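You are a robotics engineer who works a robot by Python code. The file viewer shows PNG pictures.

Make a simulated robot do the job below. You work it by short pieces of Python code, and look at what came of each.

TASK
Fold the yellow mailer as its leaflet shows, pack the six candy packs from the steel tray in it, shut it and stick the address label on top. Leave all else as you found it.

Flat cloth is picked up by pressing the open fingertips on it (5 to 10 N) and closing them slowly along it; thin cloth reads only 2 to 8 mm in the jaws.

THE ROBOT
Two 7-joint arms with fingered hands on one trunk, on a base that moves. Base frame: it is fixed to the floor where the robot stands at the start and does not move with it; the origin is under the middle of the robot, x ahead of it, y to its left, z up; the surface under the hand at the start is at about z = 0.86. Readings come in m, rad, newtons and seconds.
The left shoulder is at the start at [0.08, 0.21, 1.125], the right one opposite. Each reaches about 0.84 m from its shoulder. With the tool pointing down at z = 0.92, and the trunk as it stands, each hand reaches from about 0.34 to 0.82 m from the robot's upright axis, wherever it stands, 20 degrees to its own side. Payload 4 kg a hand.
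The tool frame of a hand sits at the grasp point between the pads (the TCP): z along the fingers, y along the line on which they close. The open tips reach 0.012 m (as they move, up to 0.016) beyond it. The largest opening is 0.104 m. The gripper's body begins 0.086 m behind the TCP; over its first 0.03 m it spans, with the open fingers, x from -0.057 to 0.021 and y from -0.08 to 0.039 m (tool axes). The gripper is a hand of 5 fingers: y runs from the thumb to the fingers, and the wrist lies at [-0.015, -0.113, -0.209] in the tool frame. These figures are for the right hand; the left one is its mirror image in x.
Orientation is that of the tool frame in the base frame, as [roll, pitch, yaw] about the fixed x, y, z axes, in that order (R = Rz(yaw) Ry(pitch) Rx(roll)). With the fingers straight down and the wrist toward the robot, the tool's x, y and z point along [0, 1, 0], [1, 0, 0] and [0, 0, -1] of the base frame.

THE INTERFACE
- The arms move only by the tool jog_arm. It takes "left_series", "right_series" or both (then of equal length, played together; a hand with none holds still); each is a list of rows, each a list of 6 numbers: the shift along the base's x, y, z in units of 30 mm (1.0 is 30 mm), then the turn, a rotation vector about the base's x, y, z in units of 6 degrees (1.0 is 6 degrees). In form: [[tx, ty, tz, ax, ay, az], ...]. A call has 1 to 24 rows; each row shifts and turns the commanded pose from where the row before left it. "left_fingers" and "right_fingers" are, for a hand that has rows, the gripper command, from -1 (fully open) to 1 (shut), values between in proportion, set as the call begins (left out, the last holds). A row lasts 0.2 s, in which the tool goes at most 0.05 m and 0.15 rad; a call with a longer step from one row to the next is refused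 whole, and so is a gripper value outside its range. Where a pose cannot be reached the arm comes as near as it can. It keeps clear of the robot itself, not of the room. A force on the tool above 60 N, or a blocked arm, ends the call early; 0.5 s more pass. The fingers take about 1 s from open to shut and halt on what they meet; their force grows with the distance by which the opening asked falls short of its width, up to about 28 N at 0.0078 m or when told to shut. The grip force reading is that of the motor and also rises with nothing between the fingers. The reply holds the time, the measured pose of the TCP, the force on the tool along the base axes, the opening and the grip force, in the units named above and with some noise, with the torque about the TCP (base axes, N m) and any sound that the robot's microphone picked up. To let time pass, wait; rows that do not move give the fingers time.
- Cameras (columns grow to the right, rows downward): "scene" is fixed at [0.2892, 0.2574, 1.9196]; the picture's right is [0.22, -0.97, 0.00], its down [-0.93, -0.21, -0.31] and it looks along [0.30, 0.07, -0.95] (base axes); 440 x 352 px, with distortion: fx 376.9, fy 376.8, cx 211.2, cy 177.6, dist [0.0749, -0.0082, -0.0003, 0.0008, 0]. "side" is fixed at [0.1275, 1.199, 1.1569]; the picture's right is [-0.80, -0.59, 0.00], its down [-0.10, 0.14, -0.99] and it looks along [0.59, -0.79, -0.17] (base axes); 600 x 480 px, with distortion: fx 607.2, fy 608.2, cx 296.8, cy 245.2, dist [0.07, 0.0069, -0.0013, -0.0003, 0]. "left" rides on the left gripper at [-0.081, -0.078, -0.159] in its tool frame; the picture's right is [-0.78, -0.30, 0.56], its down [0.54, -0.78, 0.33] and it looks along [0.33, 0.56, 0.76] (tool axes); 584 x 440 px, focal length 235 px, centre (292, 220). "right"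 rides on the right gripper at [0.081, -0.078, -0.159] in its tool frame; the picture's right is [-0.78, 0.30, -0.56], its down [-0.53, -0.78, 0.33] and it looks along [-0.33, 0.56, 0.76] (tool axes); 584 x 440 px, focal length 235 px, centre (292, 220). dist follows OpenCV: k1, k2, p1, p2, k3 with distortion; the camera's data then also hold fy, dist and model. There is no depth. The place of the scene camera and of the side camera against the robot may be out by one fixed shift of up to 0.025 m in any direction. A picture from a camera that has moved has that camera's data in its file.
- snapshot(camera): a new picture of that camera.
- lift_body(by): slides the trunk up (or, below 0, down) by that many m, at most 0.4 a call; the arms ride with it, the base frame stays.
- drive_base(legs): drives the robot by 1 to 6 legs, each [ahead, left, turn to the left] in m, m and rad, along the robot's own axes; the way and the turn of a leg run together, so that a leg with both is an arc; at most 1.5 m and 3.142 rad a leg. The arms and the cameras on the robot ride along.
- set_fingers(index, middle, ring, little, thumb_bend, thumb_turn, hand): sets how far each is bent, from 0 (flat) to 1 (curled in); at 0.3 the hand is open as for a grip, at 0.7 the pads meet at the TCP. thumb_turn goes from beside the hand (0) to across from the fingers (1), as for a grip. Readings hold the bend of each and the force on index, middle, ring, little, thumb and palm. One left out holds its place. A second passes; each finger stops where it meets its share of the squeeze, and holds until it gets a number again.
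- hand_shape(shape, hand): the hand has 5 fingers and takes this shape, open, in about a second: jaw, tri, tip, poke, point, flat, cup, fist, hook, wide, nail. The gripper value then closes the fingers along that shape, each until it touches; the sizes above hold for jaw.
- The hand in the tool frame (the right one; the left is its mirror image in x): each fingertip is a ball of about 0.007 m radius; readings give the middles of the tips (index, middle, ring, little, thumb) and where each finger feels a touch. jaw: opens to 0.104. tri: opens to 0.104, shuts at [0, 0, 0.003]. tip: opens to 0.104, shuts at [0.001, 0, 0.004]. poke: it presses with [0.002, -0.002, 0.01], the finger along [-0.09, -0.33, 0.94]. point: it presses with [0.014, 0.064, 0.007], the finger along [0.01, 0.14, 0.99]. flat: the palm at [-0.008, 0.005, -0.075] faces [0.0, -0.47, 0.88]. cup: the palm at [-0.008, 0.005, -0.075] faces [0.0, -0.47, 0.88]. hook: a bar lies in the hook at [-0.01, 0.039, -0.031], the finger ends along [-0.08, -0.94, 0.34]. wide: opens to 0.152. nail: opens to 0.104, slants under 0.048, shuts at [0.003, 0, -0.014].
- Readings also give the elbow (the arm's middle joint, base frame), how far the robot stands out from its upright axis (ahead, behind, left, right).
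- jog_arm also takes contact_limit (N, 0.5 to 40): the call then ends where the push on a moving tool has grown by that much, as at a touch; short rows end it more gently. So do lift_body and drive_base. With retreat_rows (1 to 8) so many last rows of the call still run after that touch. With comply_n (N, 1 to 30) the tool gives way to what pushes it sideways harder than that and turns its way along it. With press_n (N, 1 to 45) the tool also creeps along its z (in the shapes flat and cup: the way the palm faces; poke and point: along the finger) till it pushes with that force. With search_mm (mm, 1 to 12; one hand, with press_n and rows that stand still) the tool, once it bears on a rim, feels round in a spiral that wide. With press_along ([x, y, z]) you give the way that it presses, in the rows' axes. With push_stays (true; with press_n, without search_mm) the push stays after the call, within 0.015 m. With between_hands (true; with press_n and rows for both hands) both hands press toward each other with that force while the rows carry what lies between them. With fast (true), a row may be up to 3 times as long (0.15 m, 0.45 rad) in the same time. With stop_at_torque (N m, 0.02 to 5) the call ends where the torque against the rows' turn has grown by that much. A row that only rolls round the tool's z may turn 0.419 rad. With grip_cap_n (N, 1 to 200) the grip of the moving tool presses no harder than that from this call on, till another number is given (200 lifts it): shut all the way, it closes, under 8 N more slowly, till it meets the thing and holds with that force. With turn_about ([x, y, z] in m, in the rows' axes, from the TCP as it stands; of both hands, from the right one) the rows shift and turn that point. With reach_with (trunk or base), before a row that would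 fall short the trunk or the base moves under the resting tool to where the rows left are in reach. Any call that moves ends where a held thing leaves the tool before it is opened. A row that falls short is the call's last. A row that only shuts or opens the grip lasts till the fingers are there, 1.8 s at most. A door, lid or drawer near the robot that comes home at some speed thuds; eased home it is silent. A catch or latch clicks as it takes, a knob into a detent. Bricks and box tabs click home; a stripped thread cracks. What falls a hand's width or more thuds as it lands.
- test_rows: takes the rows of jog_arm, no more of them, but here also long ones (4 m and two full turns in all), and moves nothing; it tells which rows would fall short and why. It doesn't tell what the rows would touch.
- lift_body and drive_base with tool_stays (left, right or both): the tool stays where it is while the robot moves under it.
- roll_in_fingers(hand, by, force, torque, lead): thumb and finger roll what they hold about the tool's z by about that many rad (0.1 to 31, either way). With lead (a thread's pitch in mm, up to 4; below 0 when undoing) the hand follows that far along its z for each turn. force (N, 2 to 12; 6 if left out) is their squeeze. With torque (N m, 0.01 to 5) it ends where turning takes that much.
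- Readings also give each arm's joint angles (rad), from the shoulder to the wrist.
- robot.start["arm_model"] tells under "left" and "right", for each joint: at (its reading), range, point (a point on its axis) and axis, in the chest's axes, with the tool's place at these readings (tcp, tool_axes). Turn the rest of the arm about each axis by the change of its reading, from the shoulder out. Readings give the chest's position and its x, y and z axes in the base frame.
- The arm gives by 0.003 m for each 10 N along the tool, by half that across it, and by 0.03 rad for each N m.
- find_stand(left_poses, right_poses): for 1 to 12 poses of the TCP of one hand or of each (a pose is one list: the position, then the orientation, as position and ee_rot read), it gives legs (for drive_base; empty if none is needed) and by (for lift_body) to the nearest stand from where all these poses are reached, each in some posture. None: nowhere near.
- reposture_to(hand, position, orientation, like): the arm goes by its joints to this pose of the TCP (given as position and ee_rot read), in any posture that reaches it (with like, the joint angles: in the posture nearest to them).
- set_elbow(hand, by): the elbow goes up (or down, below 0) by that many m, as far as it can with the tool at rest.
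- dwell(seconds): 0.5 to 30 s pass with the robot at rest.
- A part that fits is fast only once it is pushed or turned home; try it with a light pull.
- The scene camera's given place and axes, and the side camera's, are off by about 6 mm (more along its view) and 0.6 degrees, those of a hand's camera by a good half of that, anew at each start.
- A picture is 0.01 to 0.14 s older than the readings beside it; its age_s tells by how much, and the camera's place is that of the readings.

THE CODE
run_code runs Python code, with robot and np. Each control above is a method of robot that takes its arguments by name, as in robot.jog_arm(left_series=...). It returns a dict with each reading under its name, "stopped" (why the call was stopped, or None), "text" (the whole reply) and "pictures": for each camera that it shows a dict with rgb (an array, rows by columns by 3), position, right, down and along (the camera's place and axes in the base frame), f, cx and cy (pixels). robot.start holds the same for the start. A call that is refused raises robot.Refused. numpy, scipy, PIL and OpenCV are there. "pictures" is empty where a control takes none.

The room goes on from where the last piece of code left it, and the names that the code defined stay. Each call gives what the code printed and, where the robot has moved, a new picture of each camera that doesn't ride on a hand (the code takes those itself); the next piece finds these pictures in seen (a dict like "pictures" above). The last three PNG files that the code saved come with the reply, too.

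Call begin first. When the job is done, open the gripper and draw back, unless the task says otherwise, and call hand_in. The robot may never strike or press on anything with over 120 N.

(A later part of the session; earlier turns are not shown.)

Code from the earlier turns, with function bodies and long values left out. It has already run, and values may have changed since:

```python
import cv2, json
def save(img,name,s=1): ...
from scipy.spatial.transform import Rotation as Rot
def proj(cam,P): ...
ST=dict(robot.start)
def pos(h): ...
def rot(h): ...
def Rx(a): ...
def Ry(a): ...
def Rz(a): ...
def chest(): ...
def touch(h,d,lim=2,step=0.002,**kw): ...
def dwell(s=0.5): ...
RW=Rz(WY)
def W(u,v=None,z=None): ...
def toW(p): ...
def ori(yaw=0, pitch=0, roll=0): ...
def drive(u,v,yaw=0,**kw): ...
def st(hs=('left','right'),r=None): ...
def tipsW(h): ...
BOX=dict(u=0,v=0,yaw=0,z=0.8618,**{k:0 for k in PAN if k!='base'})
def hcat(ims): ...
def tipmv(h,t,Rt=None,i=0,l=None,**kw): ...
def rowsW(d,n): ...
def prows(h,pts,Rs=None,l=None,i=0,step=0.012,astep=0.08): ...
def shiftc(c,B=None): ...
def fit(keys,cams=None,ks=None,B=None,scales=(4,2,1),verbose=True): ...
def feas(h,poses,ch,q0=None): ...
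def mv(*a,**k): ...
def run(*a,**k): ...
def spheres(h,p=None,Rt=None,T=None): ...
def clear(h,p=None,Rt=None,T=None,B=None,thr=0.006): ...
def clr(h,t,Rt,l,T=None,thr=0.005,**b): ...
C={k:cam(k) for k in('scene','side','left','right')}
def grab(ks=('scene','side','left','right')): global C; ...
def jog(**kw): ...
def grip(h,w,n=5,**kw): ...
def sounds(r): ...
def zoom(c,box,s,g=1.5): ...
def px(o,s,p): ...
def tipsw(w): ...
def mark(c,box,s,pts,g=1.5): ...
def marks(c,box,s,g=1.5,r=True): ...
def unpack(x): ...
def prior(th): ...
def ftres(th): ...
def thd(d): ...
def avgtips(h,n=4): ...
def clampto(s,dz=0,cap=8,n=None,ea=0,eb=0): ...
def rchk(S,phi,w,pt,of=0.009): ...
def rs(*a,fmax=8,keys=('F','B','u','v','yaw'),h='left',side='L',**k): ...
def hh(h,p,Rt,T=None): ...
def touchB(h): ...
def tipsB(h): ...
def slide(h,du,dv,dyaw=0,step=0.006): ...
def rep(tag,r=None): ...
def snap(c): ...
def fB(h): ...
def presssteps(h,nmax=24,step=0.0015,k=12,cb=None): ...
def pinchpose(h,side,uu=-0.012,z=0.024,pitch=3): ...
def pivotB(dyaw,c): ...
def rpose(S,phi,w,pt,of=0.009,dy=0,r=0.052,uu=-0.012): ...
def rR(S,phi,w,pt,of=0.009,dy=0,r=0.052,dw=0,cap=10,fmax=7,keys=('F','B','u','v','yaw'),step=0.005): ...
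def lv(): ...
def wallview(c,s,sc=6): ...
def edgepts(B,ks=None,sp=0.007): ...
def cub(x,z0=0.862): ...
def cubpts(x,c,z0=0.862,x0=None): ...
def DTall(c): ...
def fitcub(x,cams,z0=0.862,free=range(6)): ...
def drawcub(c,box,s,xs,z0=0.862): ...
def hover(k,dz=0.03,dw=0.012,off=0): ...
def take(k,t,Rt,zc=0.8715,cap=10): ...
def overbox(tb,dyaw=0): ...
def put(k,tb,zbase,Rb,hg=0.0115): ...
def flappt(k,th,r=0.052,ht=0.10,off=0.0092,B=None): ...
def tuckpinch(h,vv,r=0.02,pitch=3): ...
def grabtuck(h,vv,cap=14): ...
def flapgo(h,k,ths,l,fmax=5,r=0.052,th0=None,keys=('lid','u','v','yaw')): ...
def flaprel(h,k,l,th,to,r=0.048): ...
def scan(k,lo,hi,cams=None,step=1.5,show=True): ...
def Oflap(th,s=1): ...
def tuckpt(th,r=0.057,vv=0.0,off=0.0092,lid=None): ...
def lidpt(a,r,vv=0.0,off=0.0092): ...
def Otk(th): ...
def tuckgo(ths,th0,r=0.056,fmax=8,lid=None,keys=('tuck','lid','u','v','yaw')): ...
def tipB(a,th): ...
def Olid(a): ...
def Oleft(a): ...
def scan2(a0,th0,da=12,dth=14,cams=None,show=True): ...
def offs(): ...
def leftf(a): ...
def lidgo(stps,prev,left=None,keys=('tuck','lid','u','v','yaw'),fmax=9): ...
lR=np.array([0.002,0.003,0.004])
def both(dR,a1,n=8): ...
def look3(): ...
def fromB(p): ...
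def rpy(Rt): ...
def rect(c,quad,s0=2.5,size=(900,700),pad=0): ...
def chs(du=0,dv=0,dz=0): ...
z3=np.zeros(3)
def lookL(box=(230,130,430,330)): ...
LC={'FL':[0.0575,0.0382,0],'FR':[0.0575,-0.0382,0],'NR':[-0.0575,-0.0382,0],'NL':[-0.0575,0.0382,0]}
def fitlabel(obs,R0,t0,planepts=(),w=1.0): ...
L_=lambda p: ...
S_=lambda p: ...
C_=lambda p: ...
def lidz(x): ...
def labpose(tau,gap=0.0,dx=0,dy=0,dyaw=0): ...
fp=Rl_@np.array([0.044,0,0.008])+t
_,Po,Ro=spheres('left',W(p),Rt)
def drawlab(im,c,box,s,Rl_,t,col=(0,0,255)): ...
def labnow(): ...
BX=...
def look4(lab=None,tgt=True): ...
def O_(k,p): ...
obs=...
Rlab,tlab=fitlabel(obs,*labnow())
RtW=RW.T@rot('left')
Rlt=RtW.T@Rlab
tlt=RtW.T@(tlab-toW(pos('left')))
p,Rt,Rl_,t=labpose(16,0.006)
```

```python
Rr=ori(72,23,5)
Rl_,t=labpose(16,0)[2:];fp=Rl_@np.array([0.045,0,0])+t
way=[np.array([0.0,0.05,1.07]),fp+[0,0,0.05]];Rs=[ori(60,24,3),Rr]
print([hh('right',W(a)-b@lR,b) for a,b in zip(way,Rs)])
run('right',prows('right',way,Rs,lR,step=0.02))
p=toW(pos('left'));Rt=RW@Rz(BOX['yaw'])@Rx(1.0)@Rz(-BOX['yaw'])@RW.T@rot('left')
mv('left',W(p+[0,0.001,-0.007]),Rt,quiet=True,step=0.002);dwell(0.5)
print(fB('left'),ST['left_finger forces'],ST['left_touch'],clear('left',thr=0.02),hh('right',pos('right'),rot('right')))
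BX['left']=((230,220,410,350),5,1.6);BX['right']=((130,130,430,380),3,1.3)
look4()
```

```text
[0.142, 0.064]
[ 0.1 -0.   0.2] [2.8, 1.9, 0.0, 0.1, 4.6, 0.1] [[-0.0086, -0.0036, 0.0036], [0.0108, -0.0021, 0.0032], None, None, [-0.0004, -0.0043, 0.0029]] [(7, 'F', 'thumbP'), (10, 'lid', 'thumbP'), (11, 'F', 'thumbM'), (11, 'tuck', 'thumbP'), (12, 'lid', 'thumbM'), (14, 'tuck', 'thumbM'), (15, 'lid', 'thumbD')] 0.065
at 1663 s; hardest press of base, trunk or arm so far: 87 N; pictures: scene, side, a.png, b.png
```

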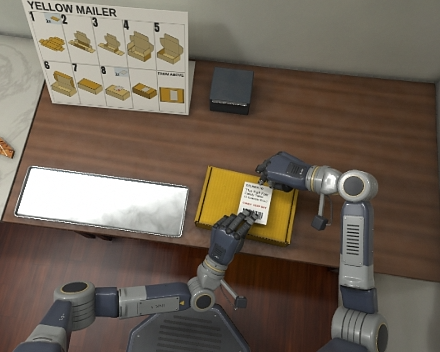

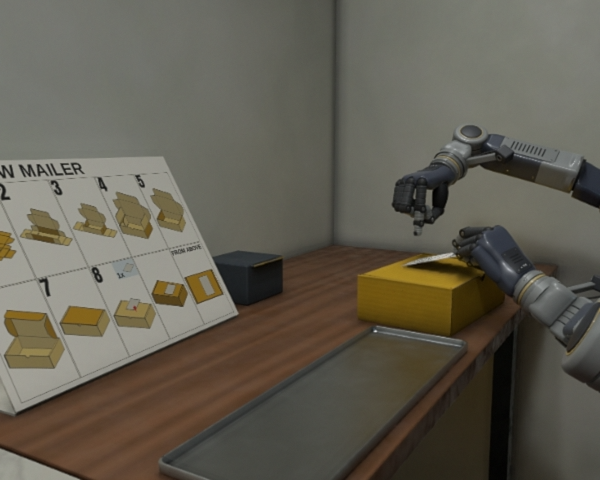

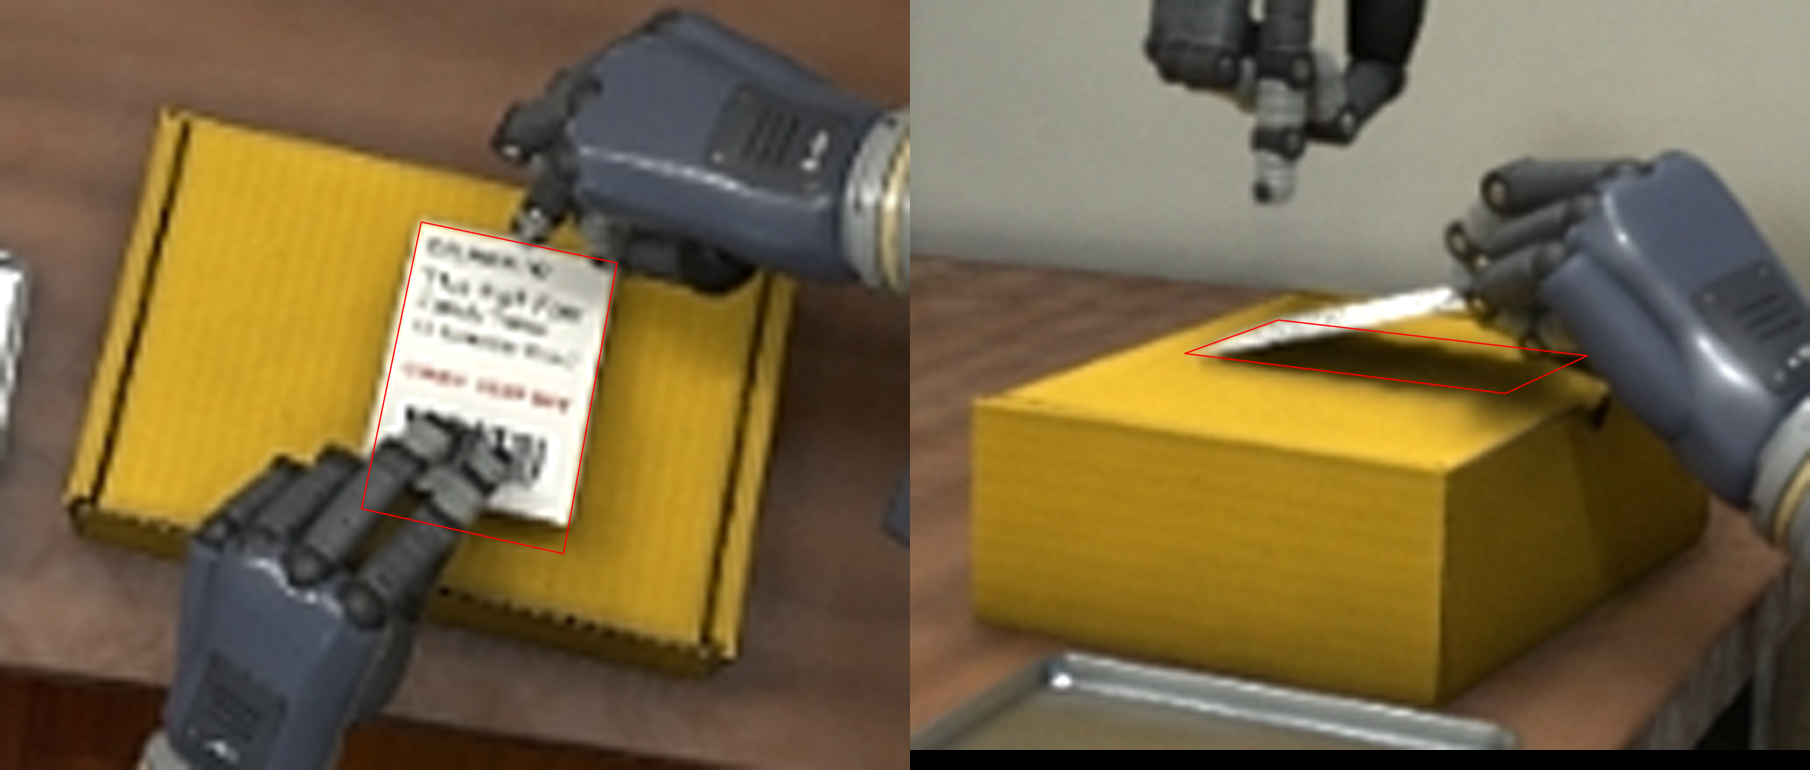

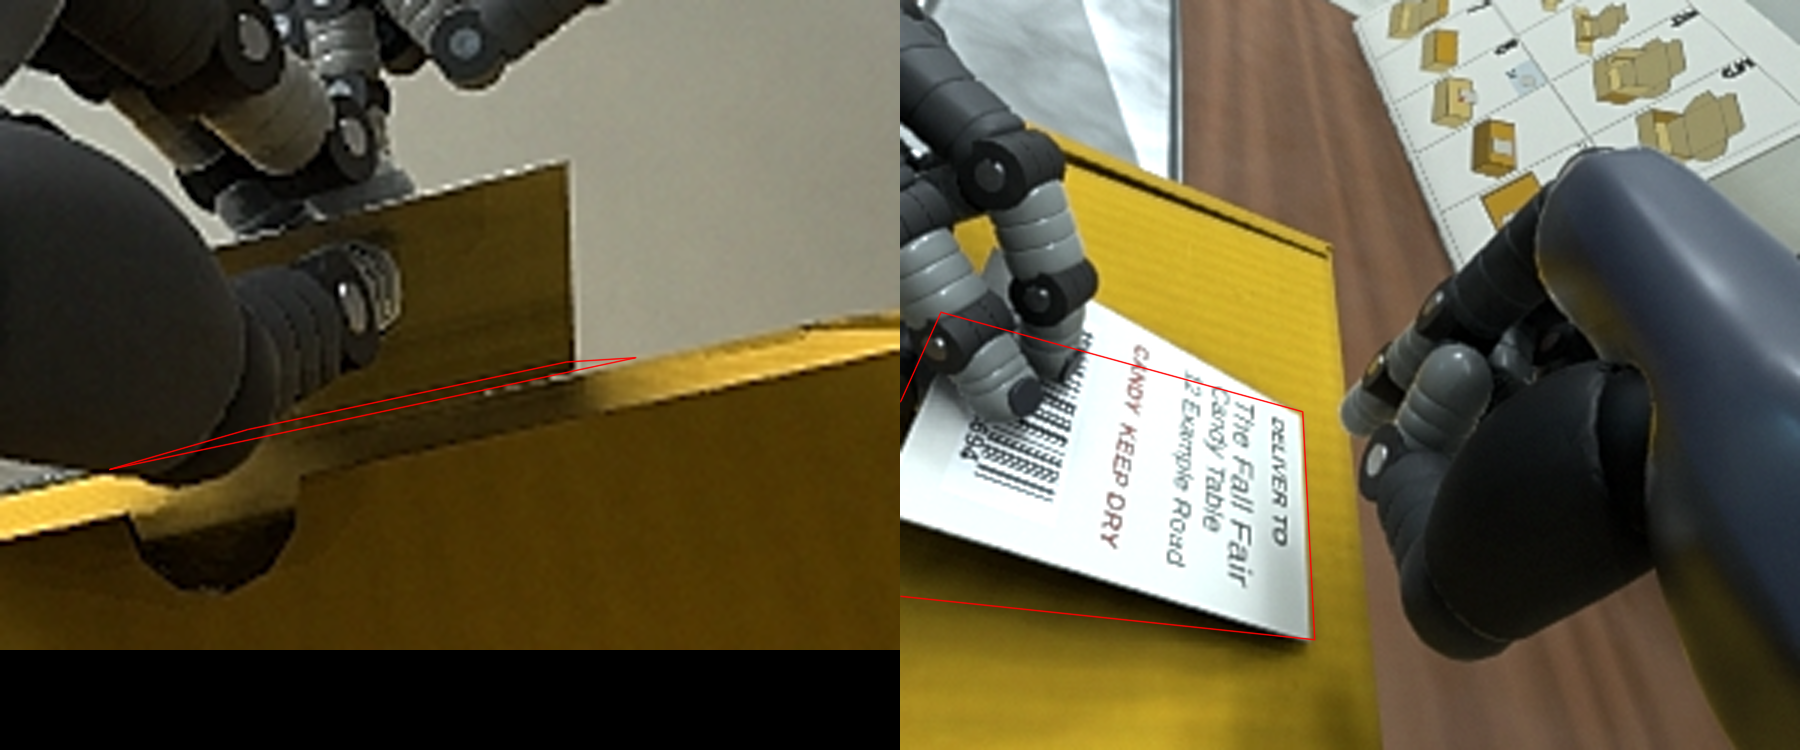

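```python
jog(left_series=rowsW([0,-0.0005,-0.002],2))
tipmv('right',fp+[0,0,0.016],Rr,l=lR,step=0.008)
for i in range(12):
    r=jog(right_series=rowsW([0,0,-0.0012],1)+[[0]*6]*3);sounds(r);F=fB('right');print(i,F,ST['right_finger forces'][0],tipsB('right')[0],fB('left'))
    if ST['right_finger forces'][0]>1.0 or F[2]>1.5: break
look4()
```

```text
0 [ 0.2  0.1 -0.2] 0.1 [0.0434, -0.0226, 0.0941] [-0.3 -0.1 -0.1]
1 [0.1 0.2 0.1] 0.0 [0.043, -0.0251, 0.0934] [ 0.3  0.2 -0.3]
2 [-0.  -0.   0.1] 0.0 [0.0444, -0.0238, 0.0935] [-0.3 -0.2 -0.2]
3 [ 0.1 -0.   0. ] 0.0 [0.0433, -0.0246, 0.0917] [0.3 0.  0.2]
4 [-0.1  0.4  0.3] 0.1 [0.0431, -0.0251, 0.0916] [ 0.   0.1 -0. ]
5 [-0.3 -0.3  0.1] 0.0 [0.0436, -0.0243, 0.0899] [ 0.   0.  -0.2]
6 [-0.1 -0.  -0.1] 0.0 [0.0428, -0.0249, 0.088] [-0.2  0.2  0.2]
7 [ 0.4 -0.3  0.2] 0.1 [0.0428, -0.0248, 0.0873] [-0.3 -0.4  0.2]
8 [ 0.1 -0.   0.1] 0.2 [0.0431, -0.0228, 0.087] [-0.2  0.1 -0.1]
9 [0.1 0.1 0.4] 0.4 [0.0429, -0.0238, 0.0843] [-0.  -0.2  0.2]
10 [ 0.5 -0.3  1.3] 1.4 [0.0444, -0.0215, 0.0827] [ 0.  -0.3 -0.1]
at 1675 s; hardest press of base, trunk or arm so far: 87 N; pictures: scene, side, a.png, b.png
```

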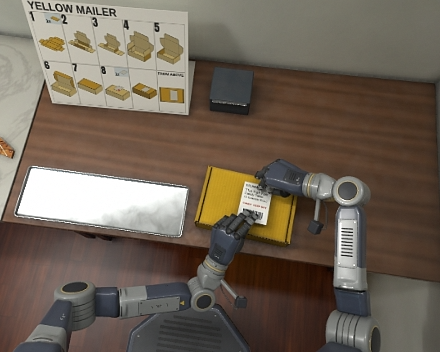

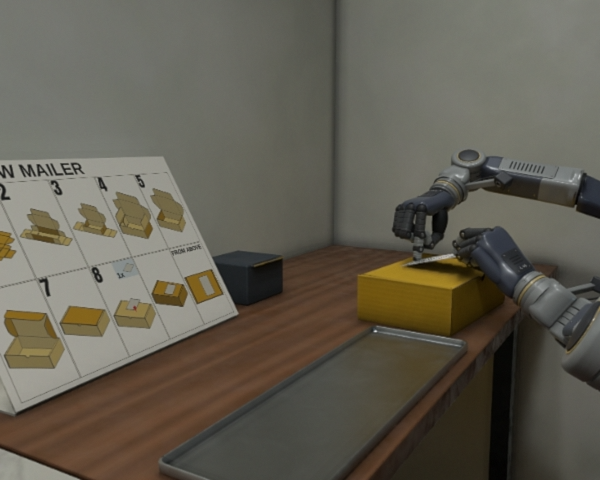

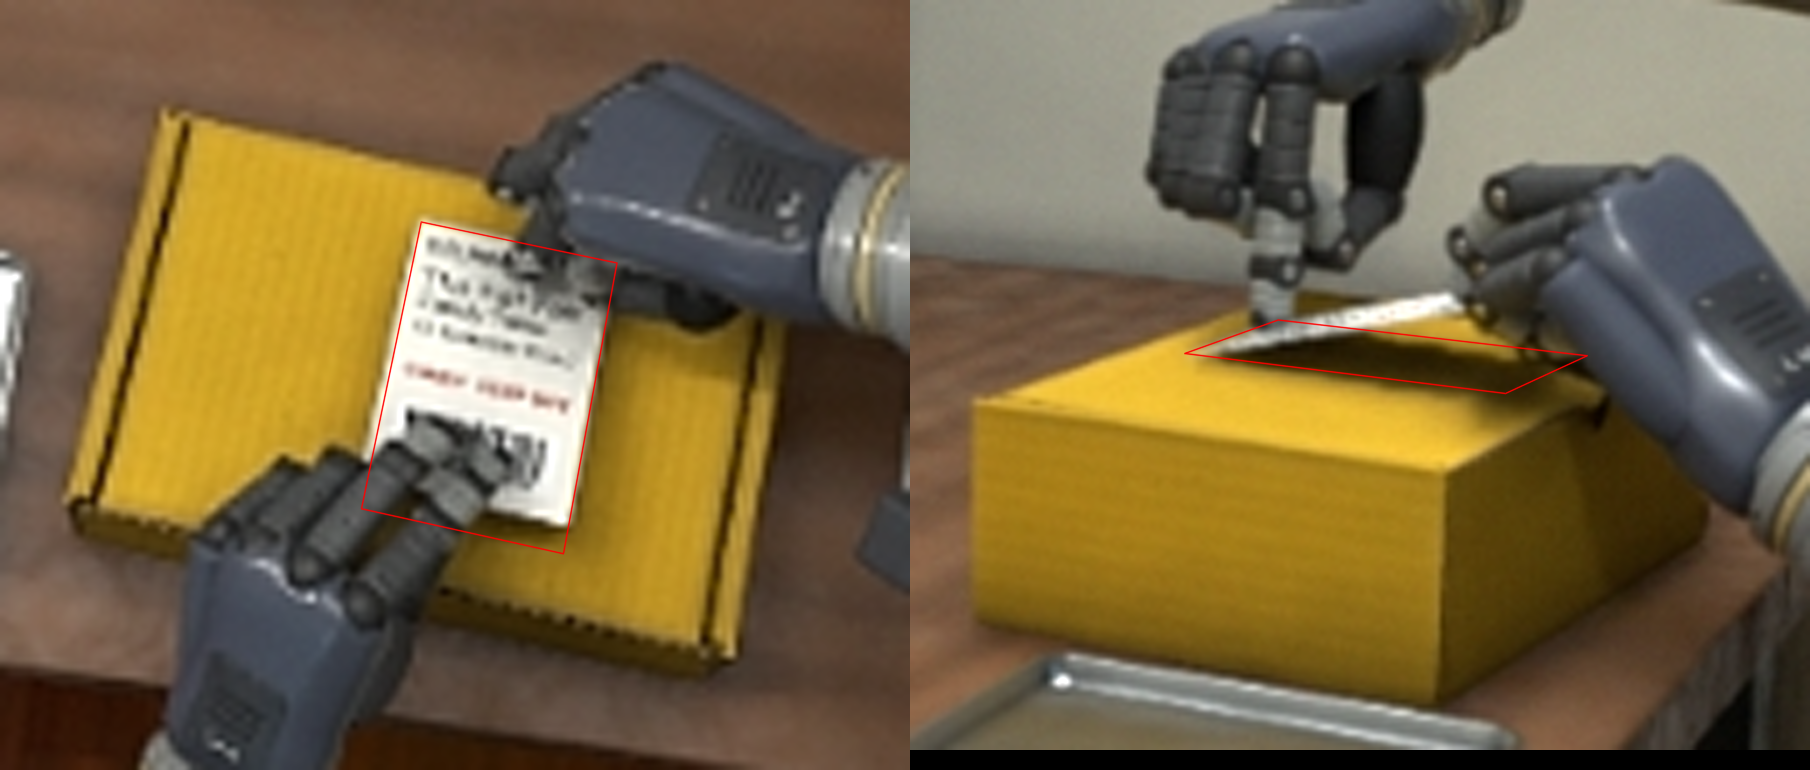

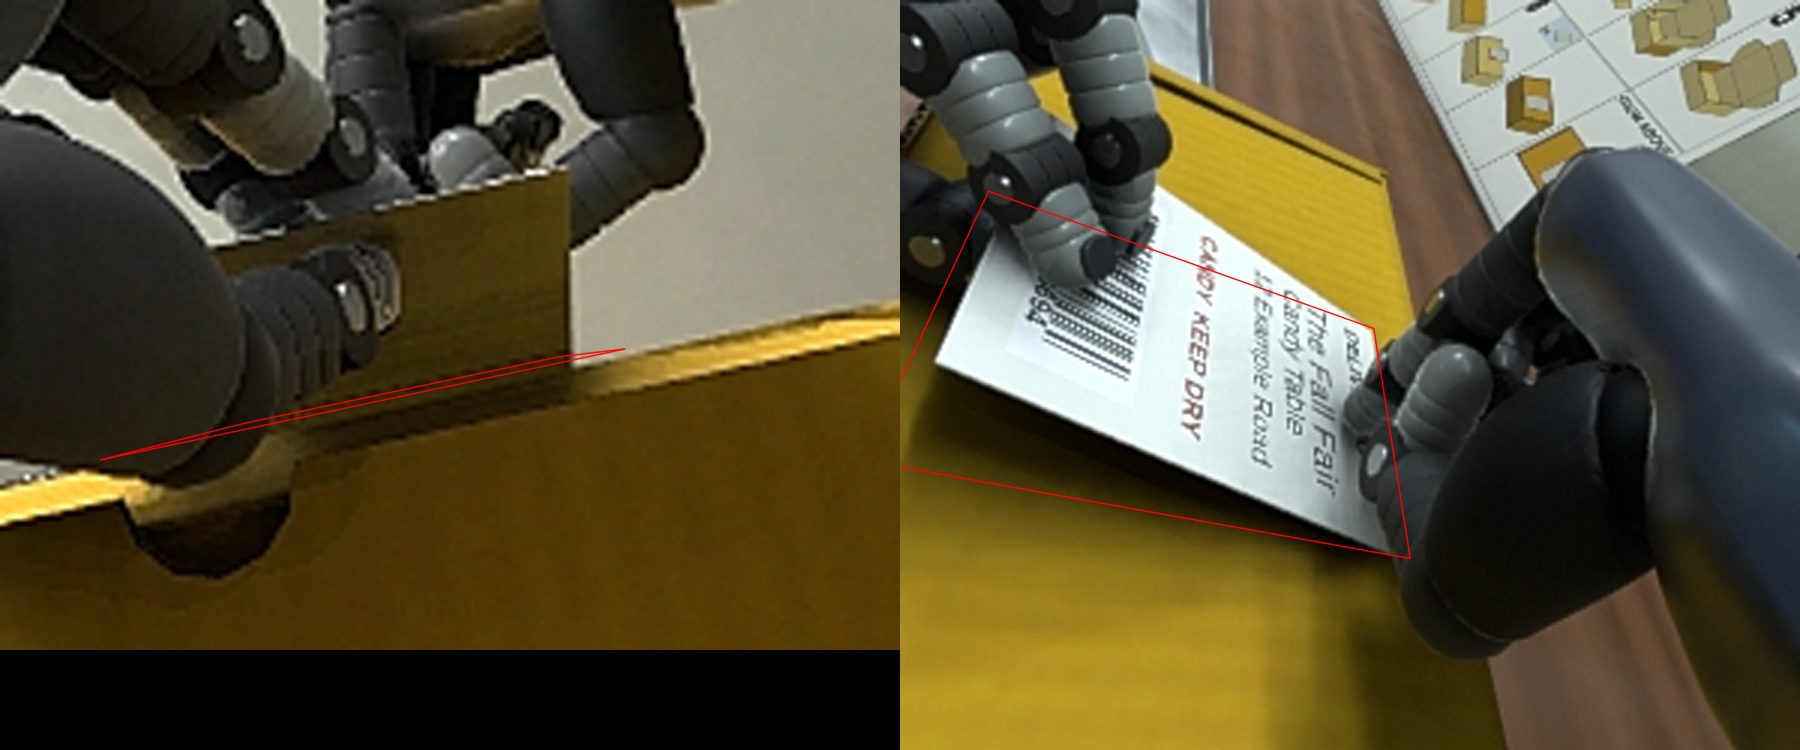

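```python
r=jog(right_series=[[0]*6]*5,press_n=2,press_along=[0,0,-1],push_stays=True);sounds(r);print(ST['right_finger forces'][0],tipsB('right')[0])
r=grip('left',0.008,5);sounds(r);print(ST['left_finger forces'],ST['left_gripper_width'],ST['right_finger forces'][0],tipsB('right')[0],clear('left',thr=0.01))
d=Rz(BOX['yaw'])@np.array([-0.012,0,0])
for i in range(3):
    r=jog(left_series=rowsW(d,4)+[[0]*6]*2);sounds(r);print(fB('left'),ST['left_finger forces'],ST['right_finger forces'][0],tipsB('right')[0],tipsB('left')[4])
look4()
```

```text
2.1 [0.0445, -0.0227, 0.0825]
[0.1, 0.1, 0.1, 0.1, 0.2, 0.1] 0.0031 1.6 [0.0456, -0.0208, 0.0807] [(1, 'F', 'thumbP'), (5, 'F', 'thumbM'), (5, 'lid', 'thumbM'), (5, 'lid', 'thumbP'), (6, 'tuck', 'thumbP'), (7, 'lid', 'thumbD'), (8, 'tuck', 'thumbM')]
[-0.4  0.1 -0.2] [0.1, 0.0, 0.0, 0.1, 0.1, 0.0] 1.3 [0.0455, -0.021, 0.0806] [-0.0533, -0.0202, 0.0913]
[-0.2 -0.3  0.4] [0.1, 0.0, 0.1, 0.0, 0.2, 0.1] 1.4 [0.0455, -0.0222, 0.0814] [-0.0637, -0.0199, 0.0911]
[0.1 0.  0.1] [0.0, 0.1, 0.0, 0.0, 0.0, 0.0] 1.5 [0.0445, -0.0235, 0.0793] [-0.0756, -0.0171, 0.0929]
at 1687 s; hardest press of base, trunk or arm so far: 87 N; pictures: scene, side, a.png, b.png
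```

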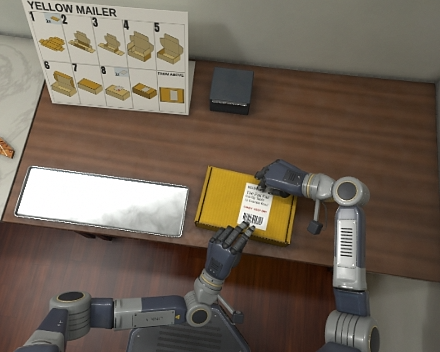

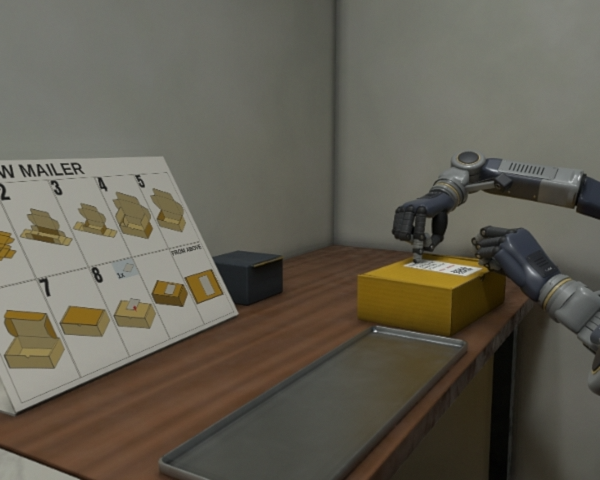

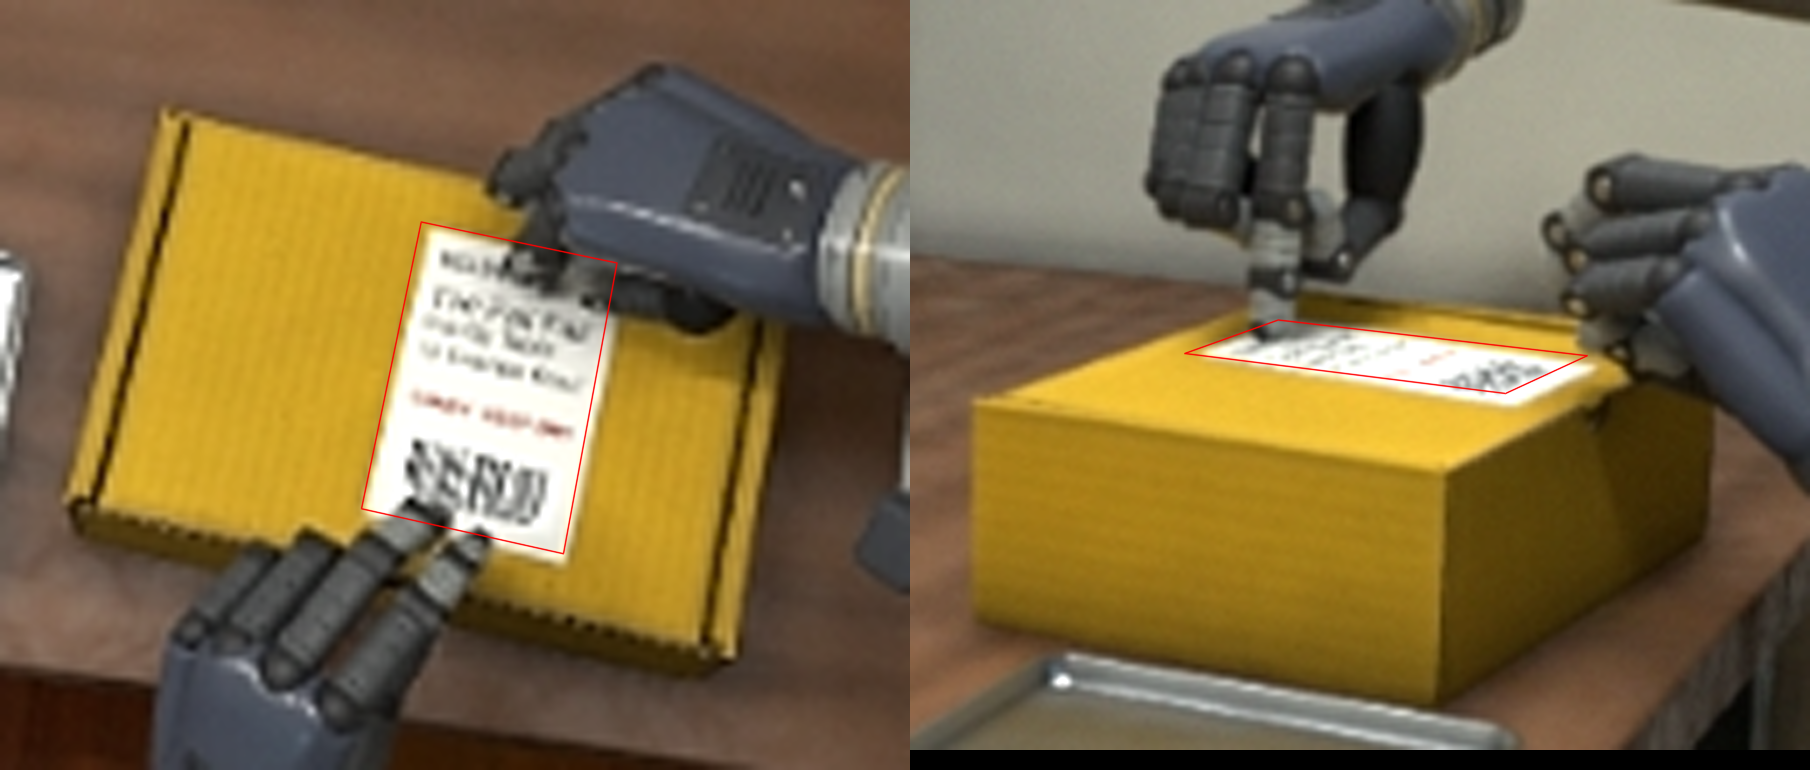

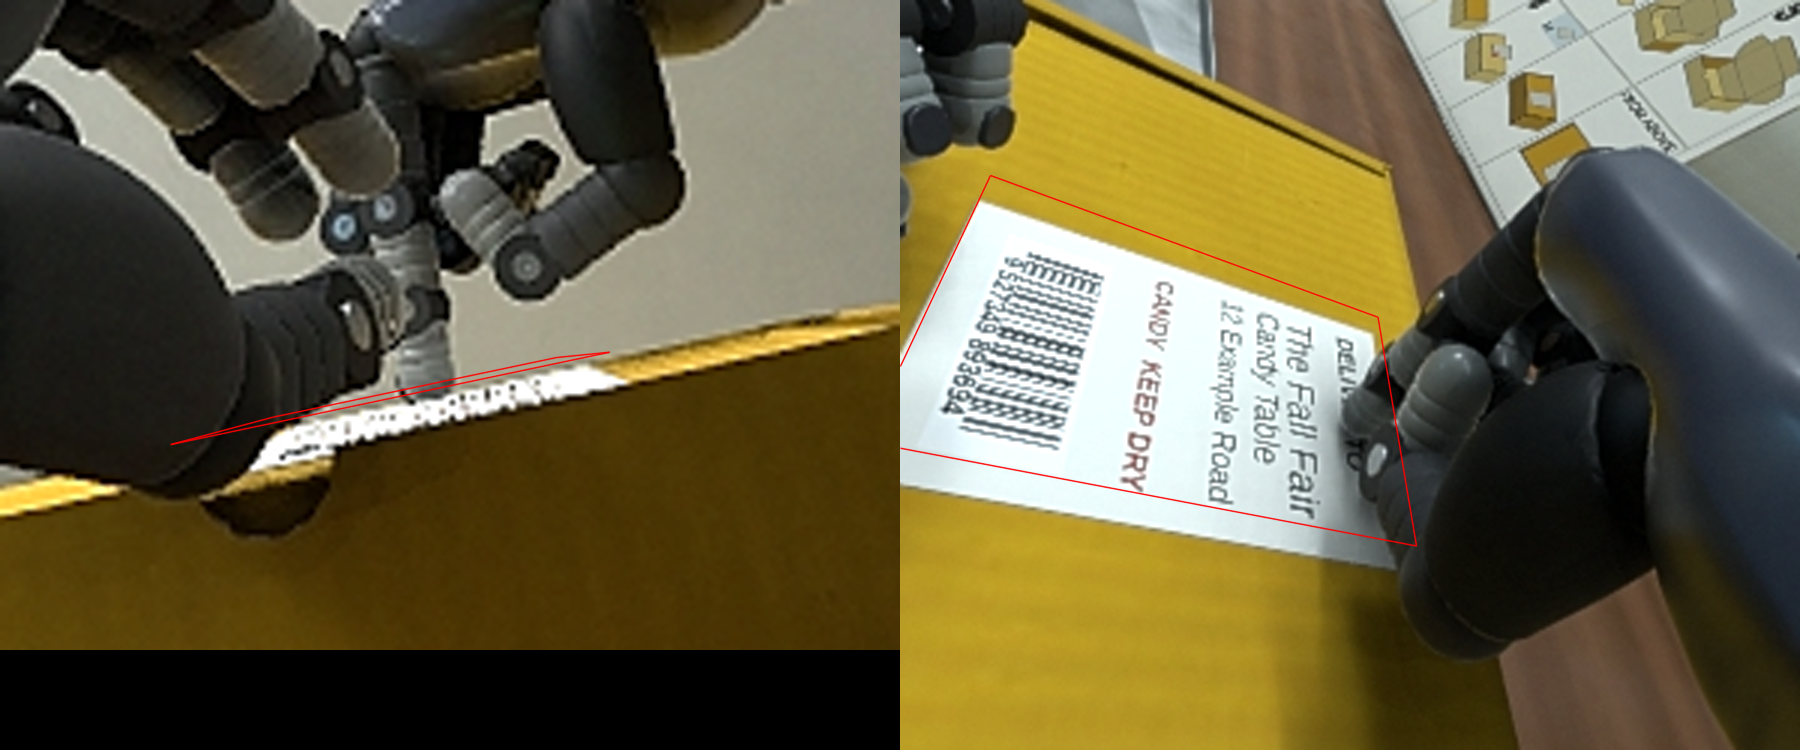

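```python
p=toW(pos('left'));mv('left',W(p+[-0.01,0.01,0.05]),quiet=True,step=0.012)
mv('left',W(-0.08,0.40,1.09),ori(-25,40,0),quiet=True,step=0.025)
def pressat(x,y,n=8,T=8):
    t=tipsW('right')[0];q=fromB([x,y,lidz(x)+0.0045])
    run('right',prows('right',[t+[0,0,0.012],q+[0,0,0.012],q+[0,0,0.003]],Rr,lR,step=0.008))
    r=touch('right',[0,0,-0.012],lim=1.5,step=0.001);sounds(r)
    r=jog(right_series=[[0]*6]*T,press_n=n,press_along=[0,0,-1]);sounds(r);print((x,y),np.round(np.array(ST['right_ft_force'])@RW,1),ST['right_finger forces'][0],tipsB('right')[0],r['stopped'])
pressat(-0.003,-0.023,8,12);look4()
```

```text
(-0.003, -0.023) [-1.4 -2.2  8.2] 8.0 [-0.0037, -0.0284, 0.0776] None
at 1699 s; hardest press of base, trunk or arm so far: 87 N; pictures: scene, side, a.png, b.png
```

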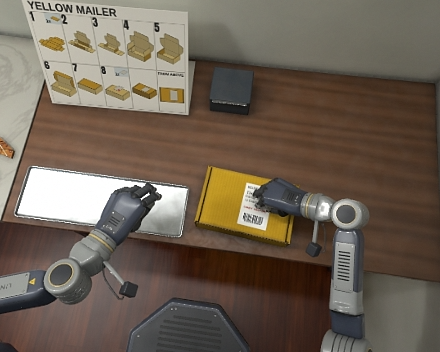

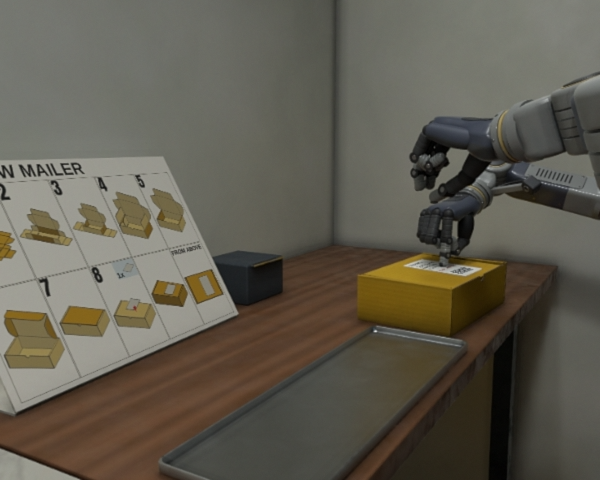

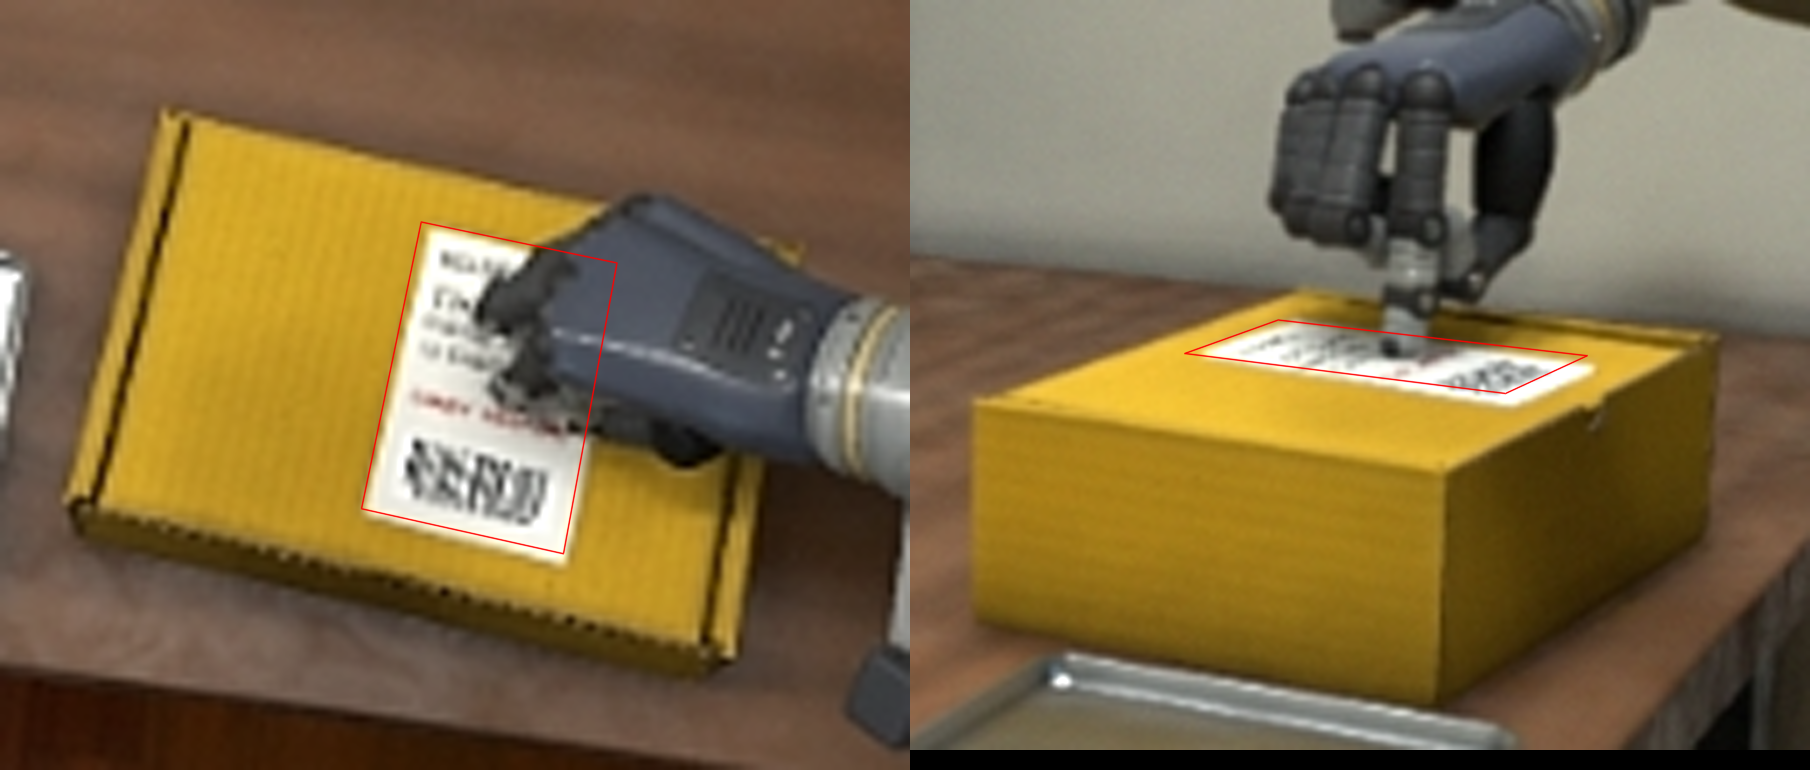

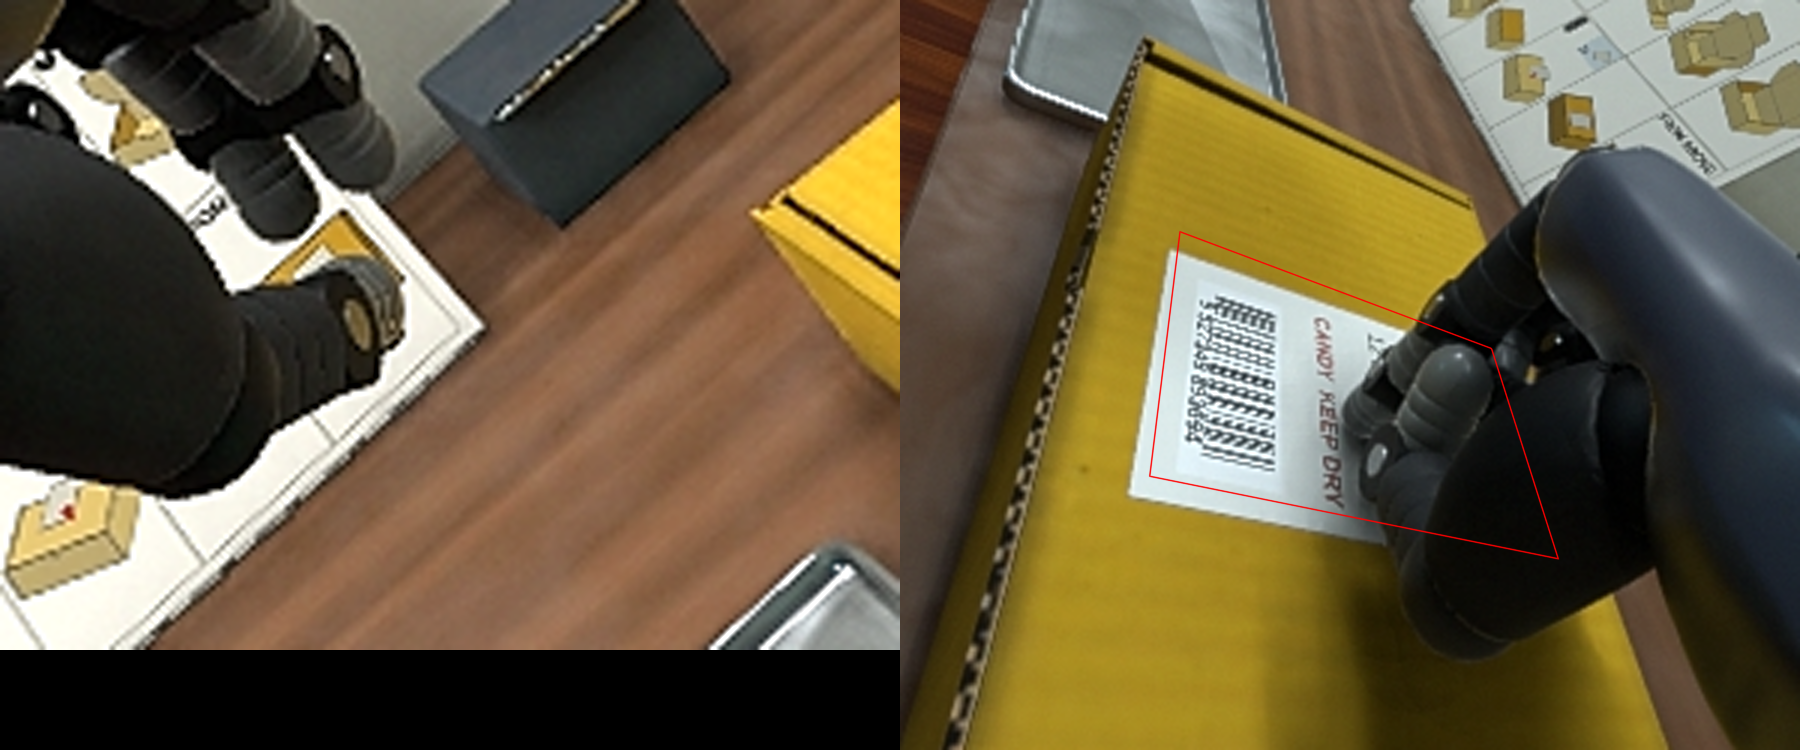

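```python
for x,y in [(0.04,0.003),(0.04,-0.044),(-0.045,-0.044),(-0.045,0.003)]: pressat(x,y,7,8)
t=tipsW('right')[0];tipmv('right',t+[0,-0.02,0.05],Rr,l=lR,step=0.012);dwell(0.5);grab();A0=dict(C)
pressat(-0.04,-0.03,2,4)
d=Rz(BOX['yaw'])@np.array([0,0.010,0])
r=jog(right_series=rowsW(d,10),press_n=2,press_along=[0,0,-1]);sounds(r);print('stroke',np.round(np.array(ST['right_ft_force'])@RW,1),tipsB('right')[0])
t2=tipsW('right')[0];tipmv('right',t2+[0,0,0.015],Rr,l=lR,step=0.008);tipmv('right',t+[0,-0.02,0.05],Rr,l=lR,step=0.012);dwell(0.5);grab();A1=dict(C)
save(hcat([zoom(A0['side'],(345,235,525,345),5,1.5),zoom(A1['side'],(345,235,525,345),5,1.5)]),'a.png')
save(hcat([zoom(A0['right'],(130,130,430,380),3,1.3),zoom(A1['right'],(130,130,430,380),3,1.3)]),'b.png')
```

```text
(0.04, 0.003) [ 0.1 -0.1  6.4] 6.9 [0.0399, 0.0014, 0.0784] None
(0.04, -0.044) [-0.   0.8  6.9] 6.6 [0.04, -0.0467, 0.0785] None
(-0.045, -0.044) [-1.9 -1.1  7.2] 7.3 [-0.0461, -0.0459, 0.0781] None
(-0.045, 0.003) [-1.2  0.   6.2] 6.2 [-0.0435, 0.0014, 0.0761] None
(-0.04, -0.03) [ 0.5 -0.8  4.1] 3.1 [-0.0406, -0.0338, 0.0772] None
stroke [-0.  -0.2  1. ] [-0.0418, -0.0231, 0.0783]
at 1735 s; hardest press of base, trunk or arm so far: 87 N; pictures: scene, side, a.png, b.png
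```

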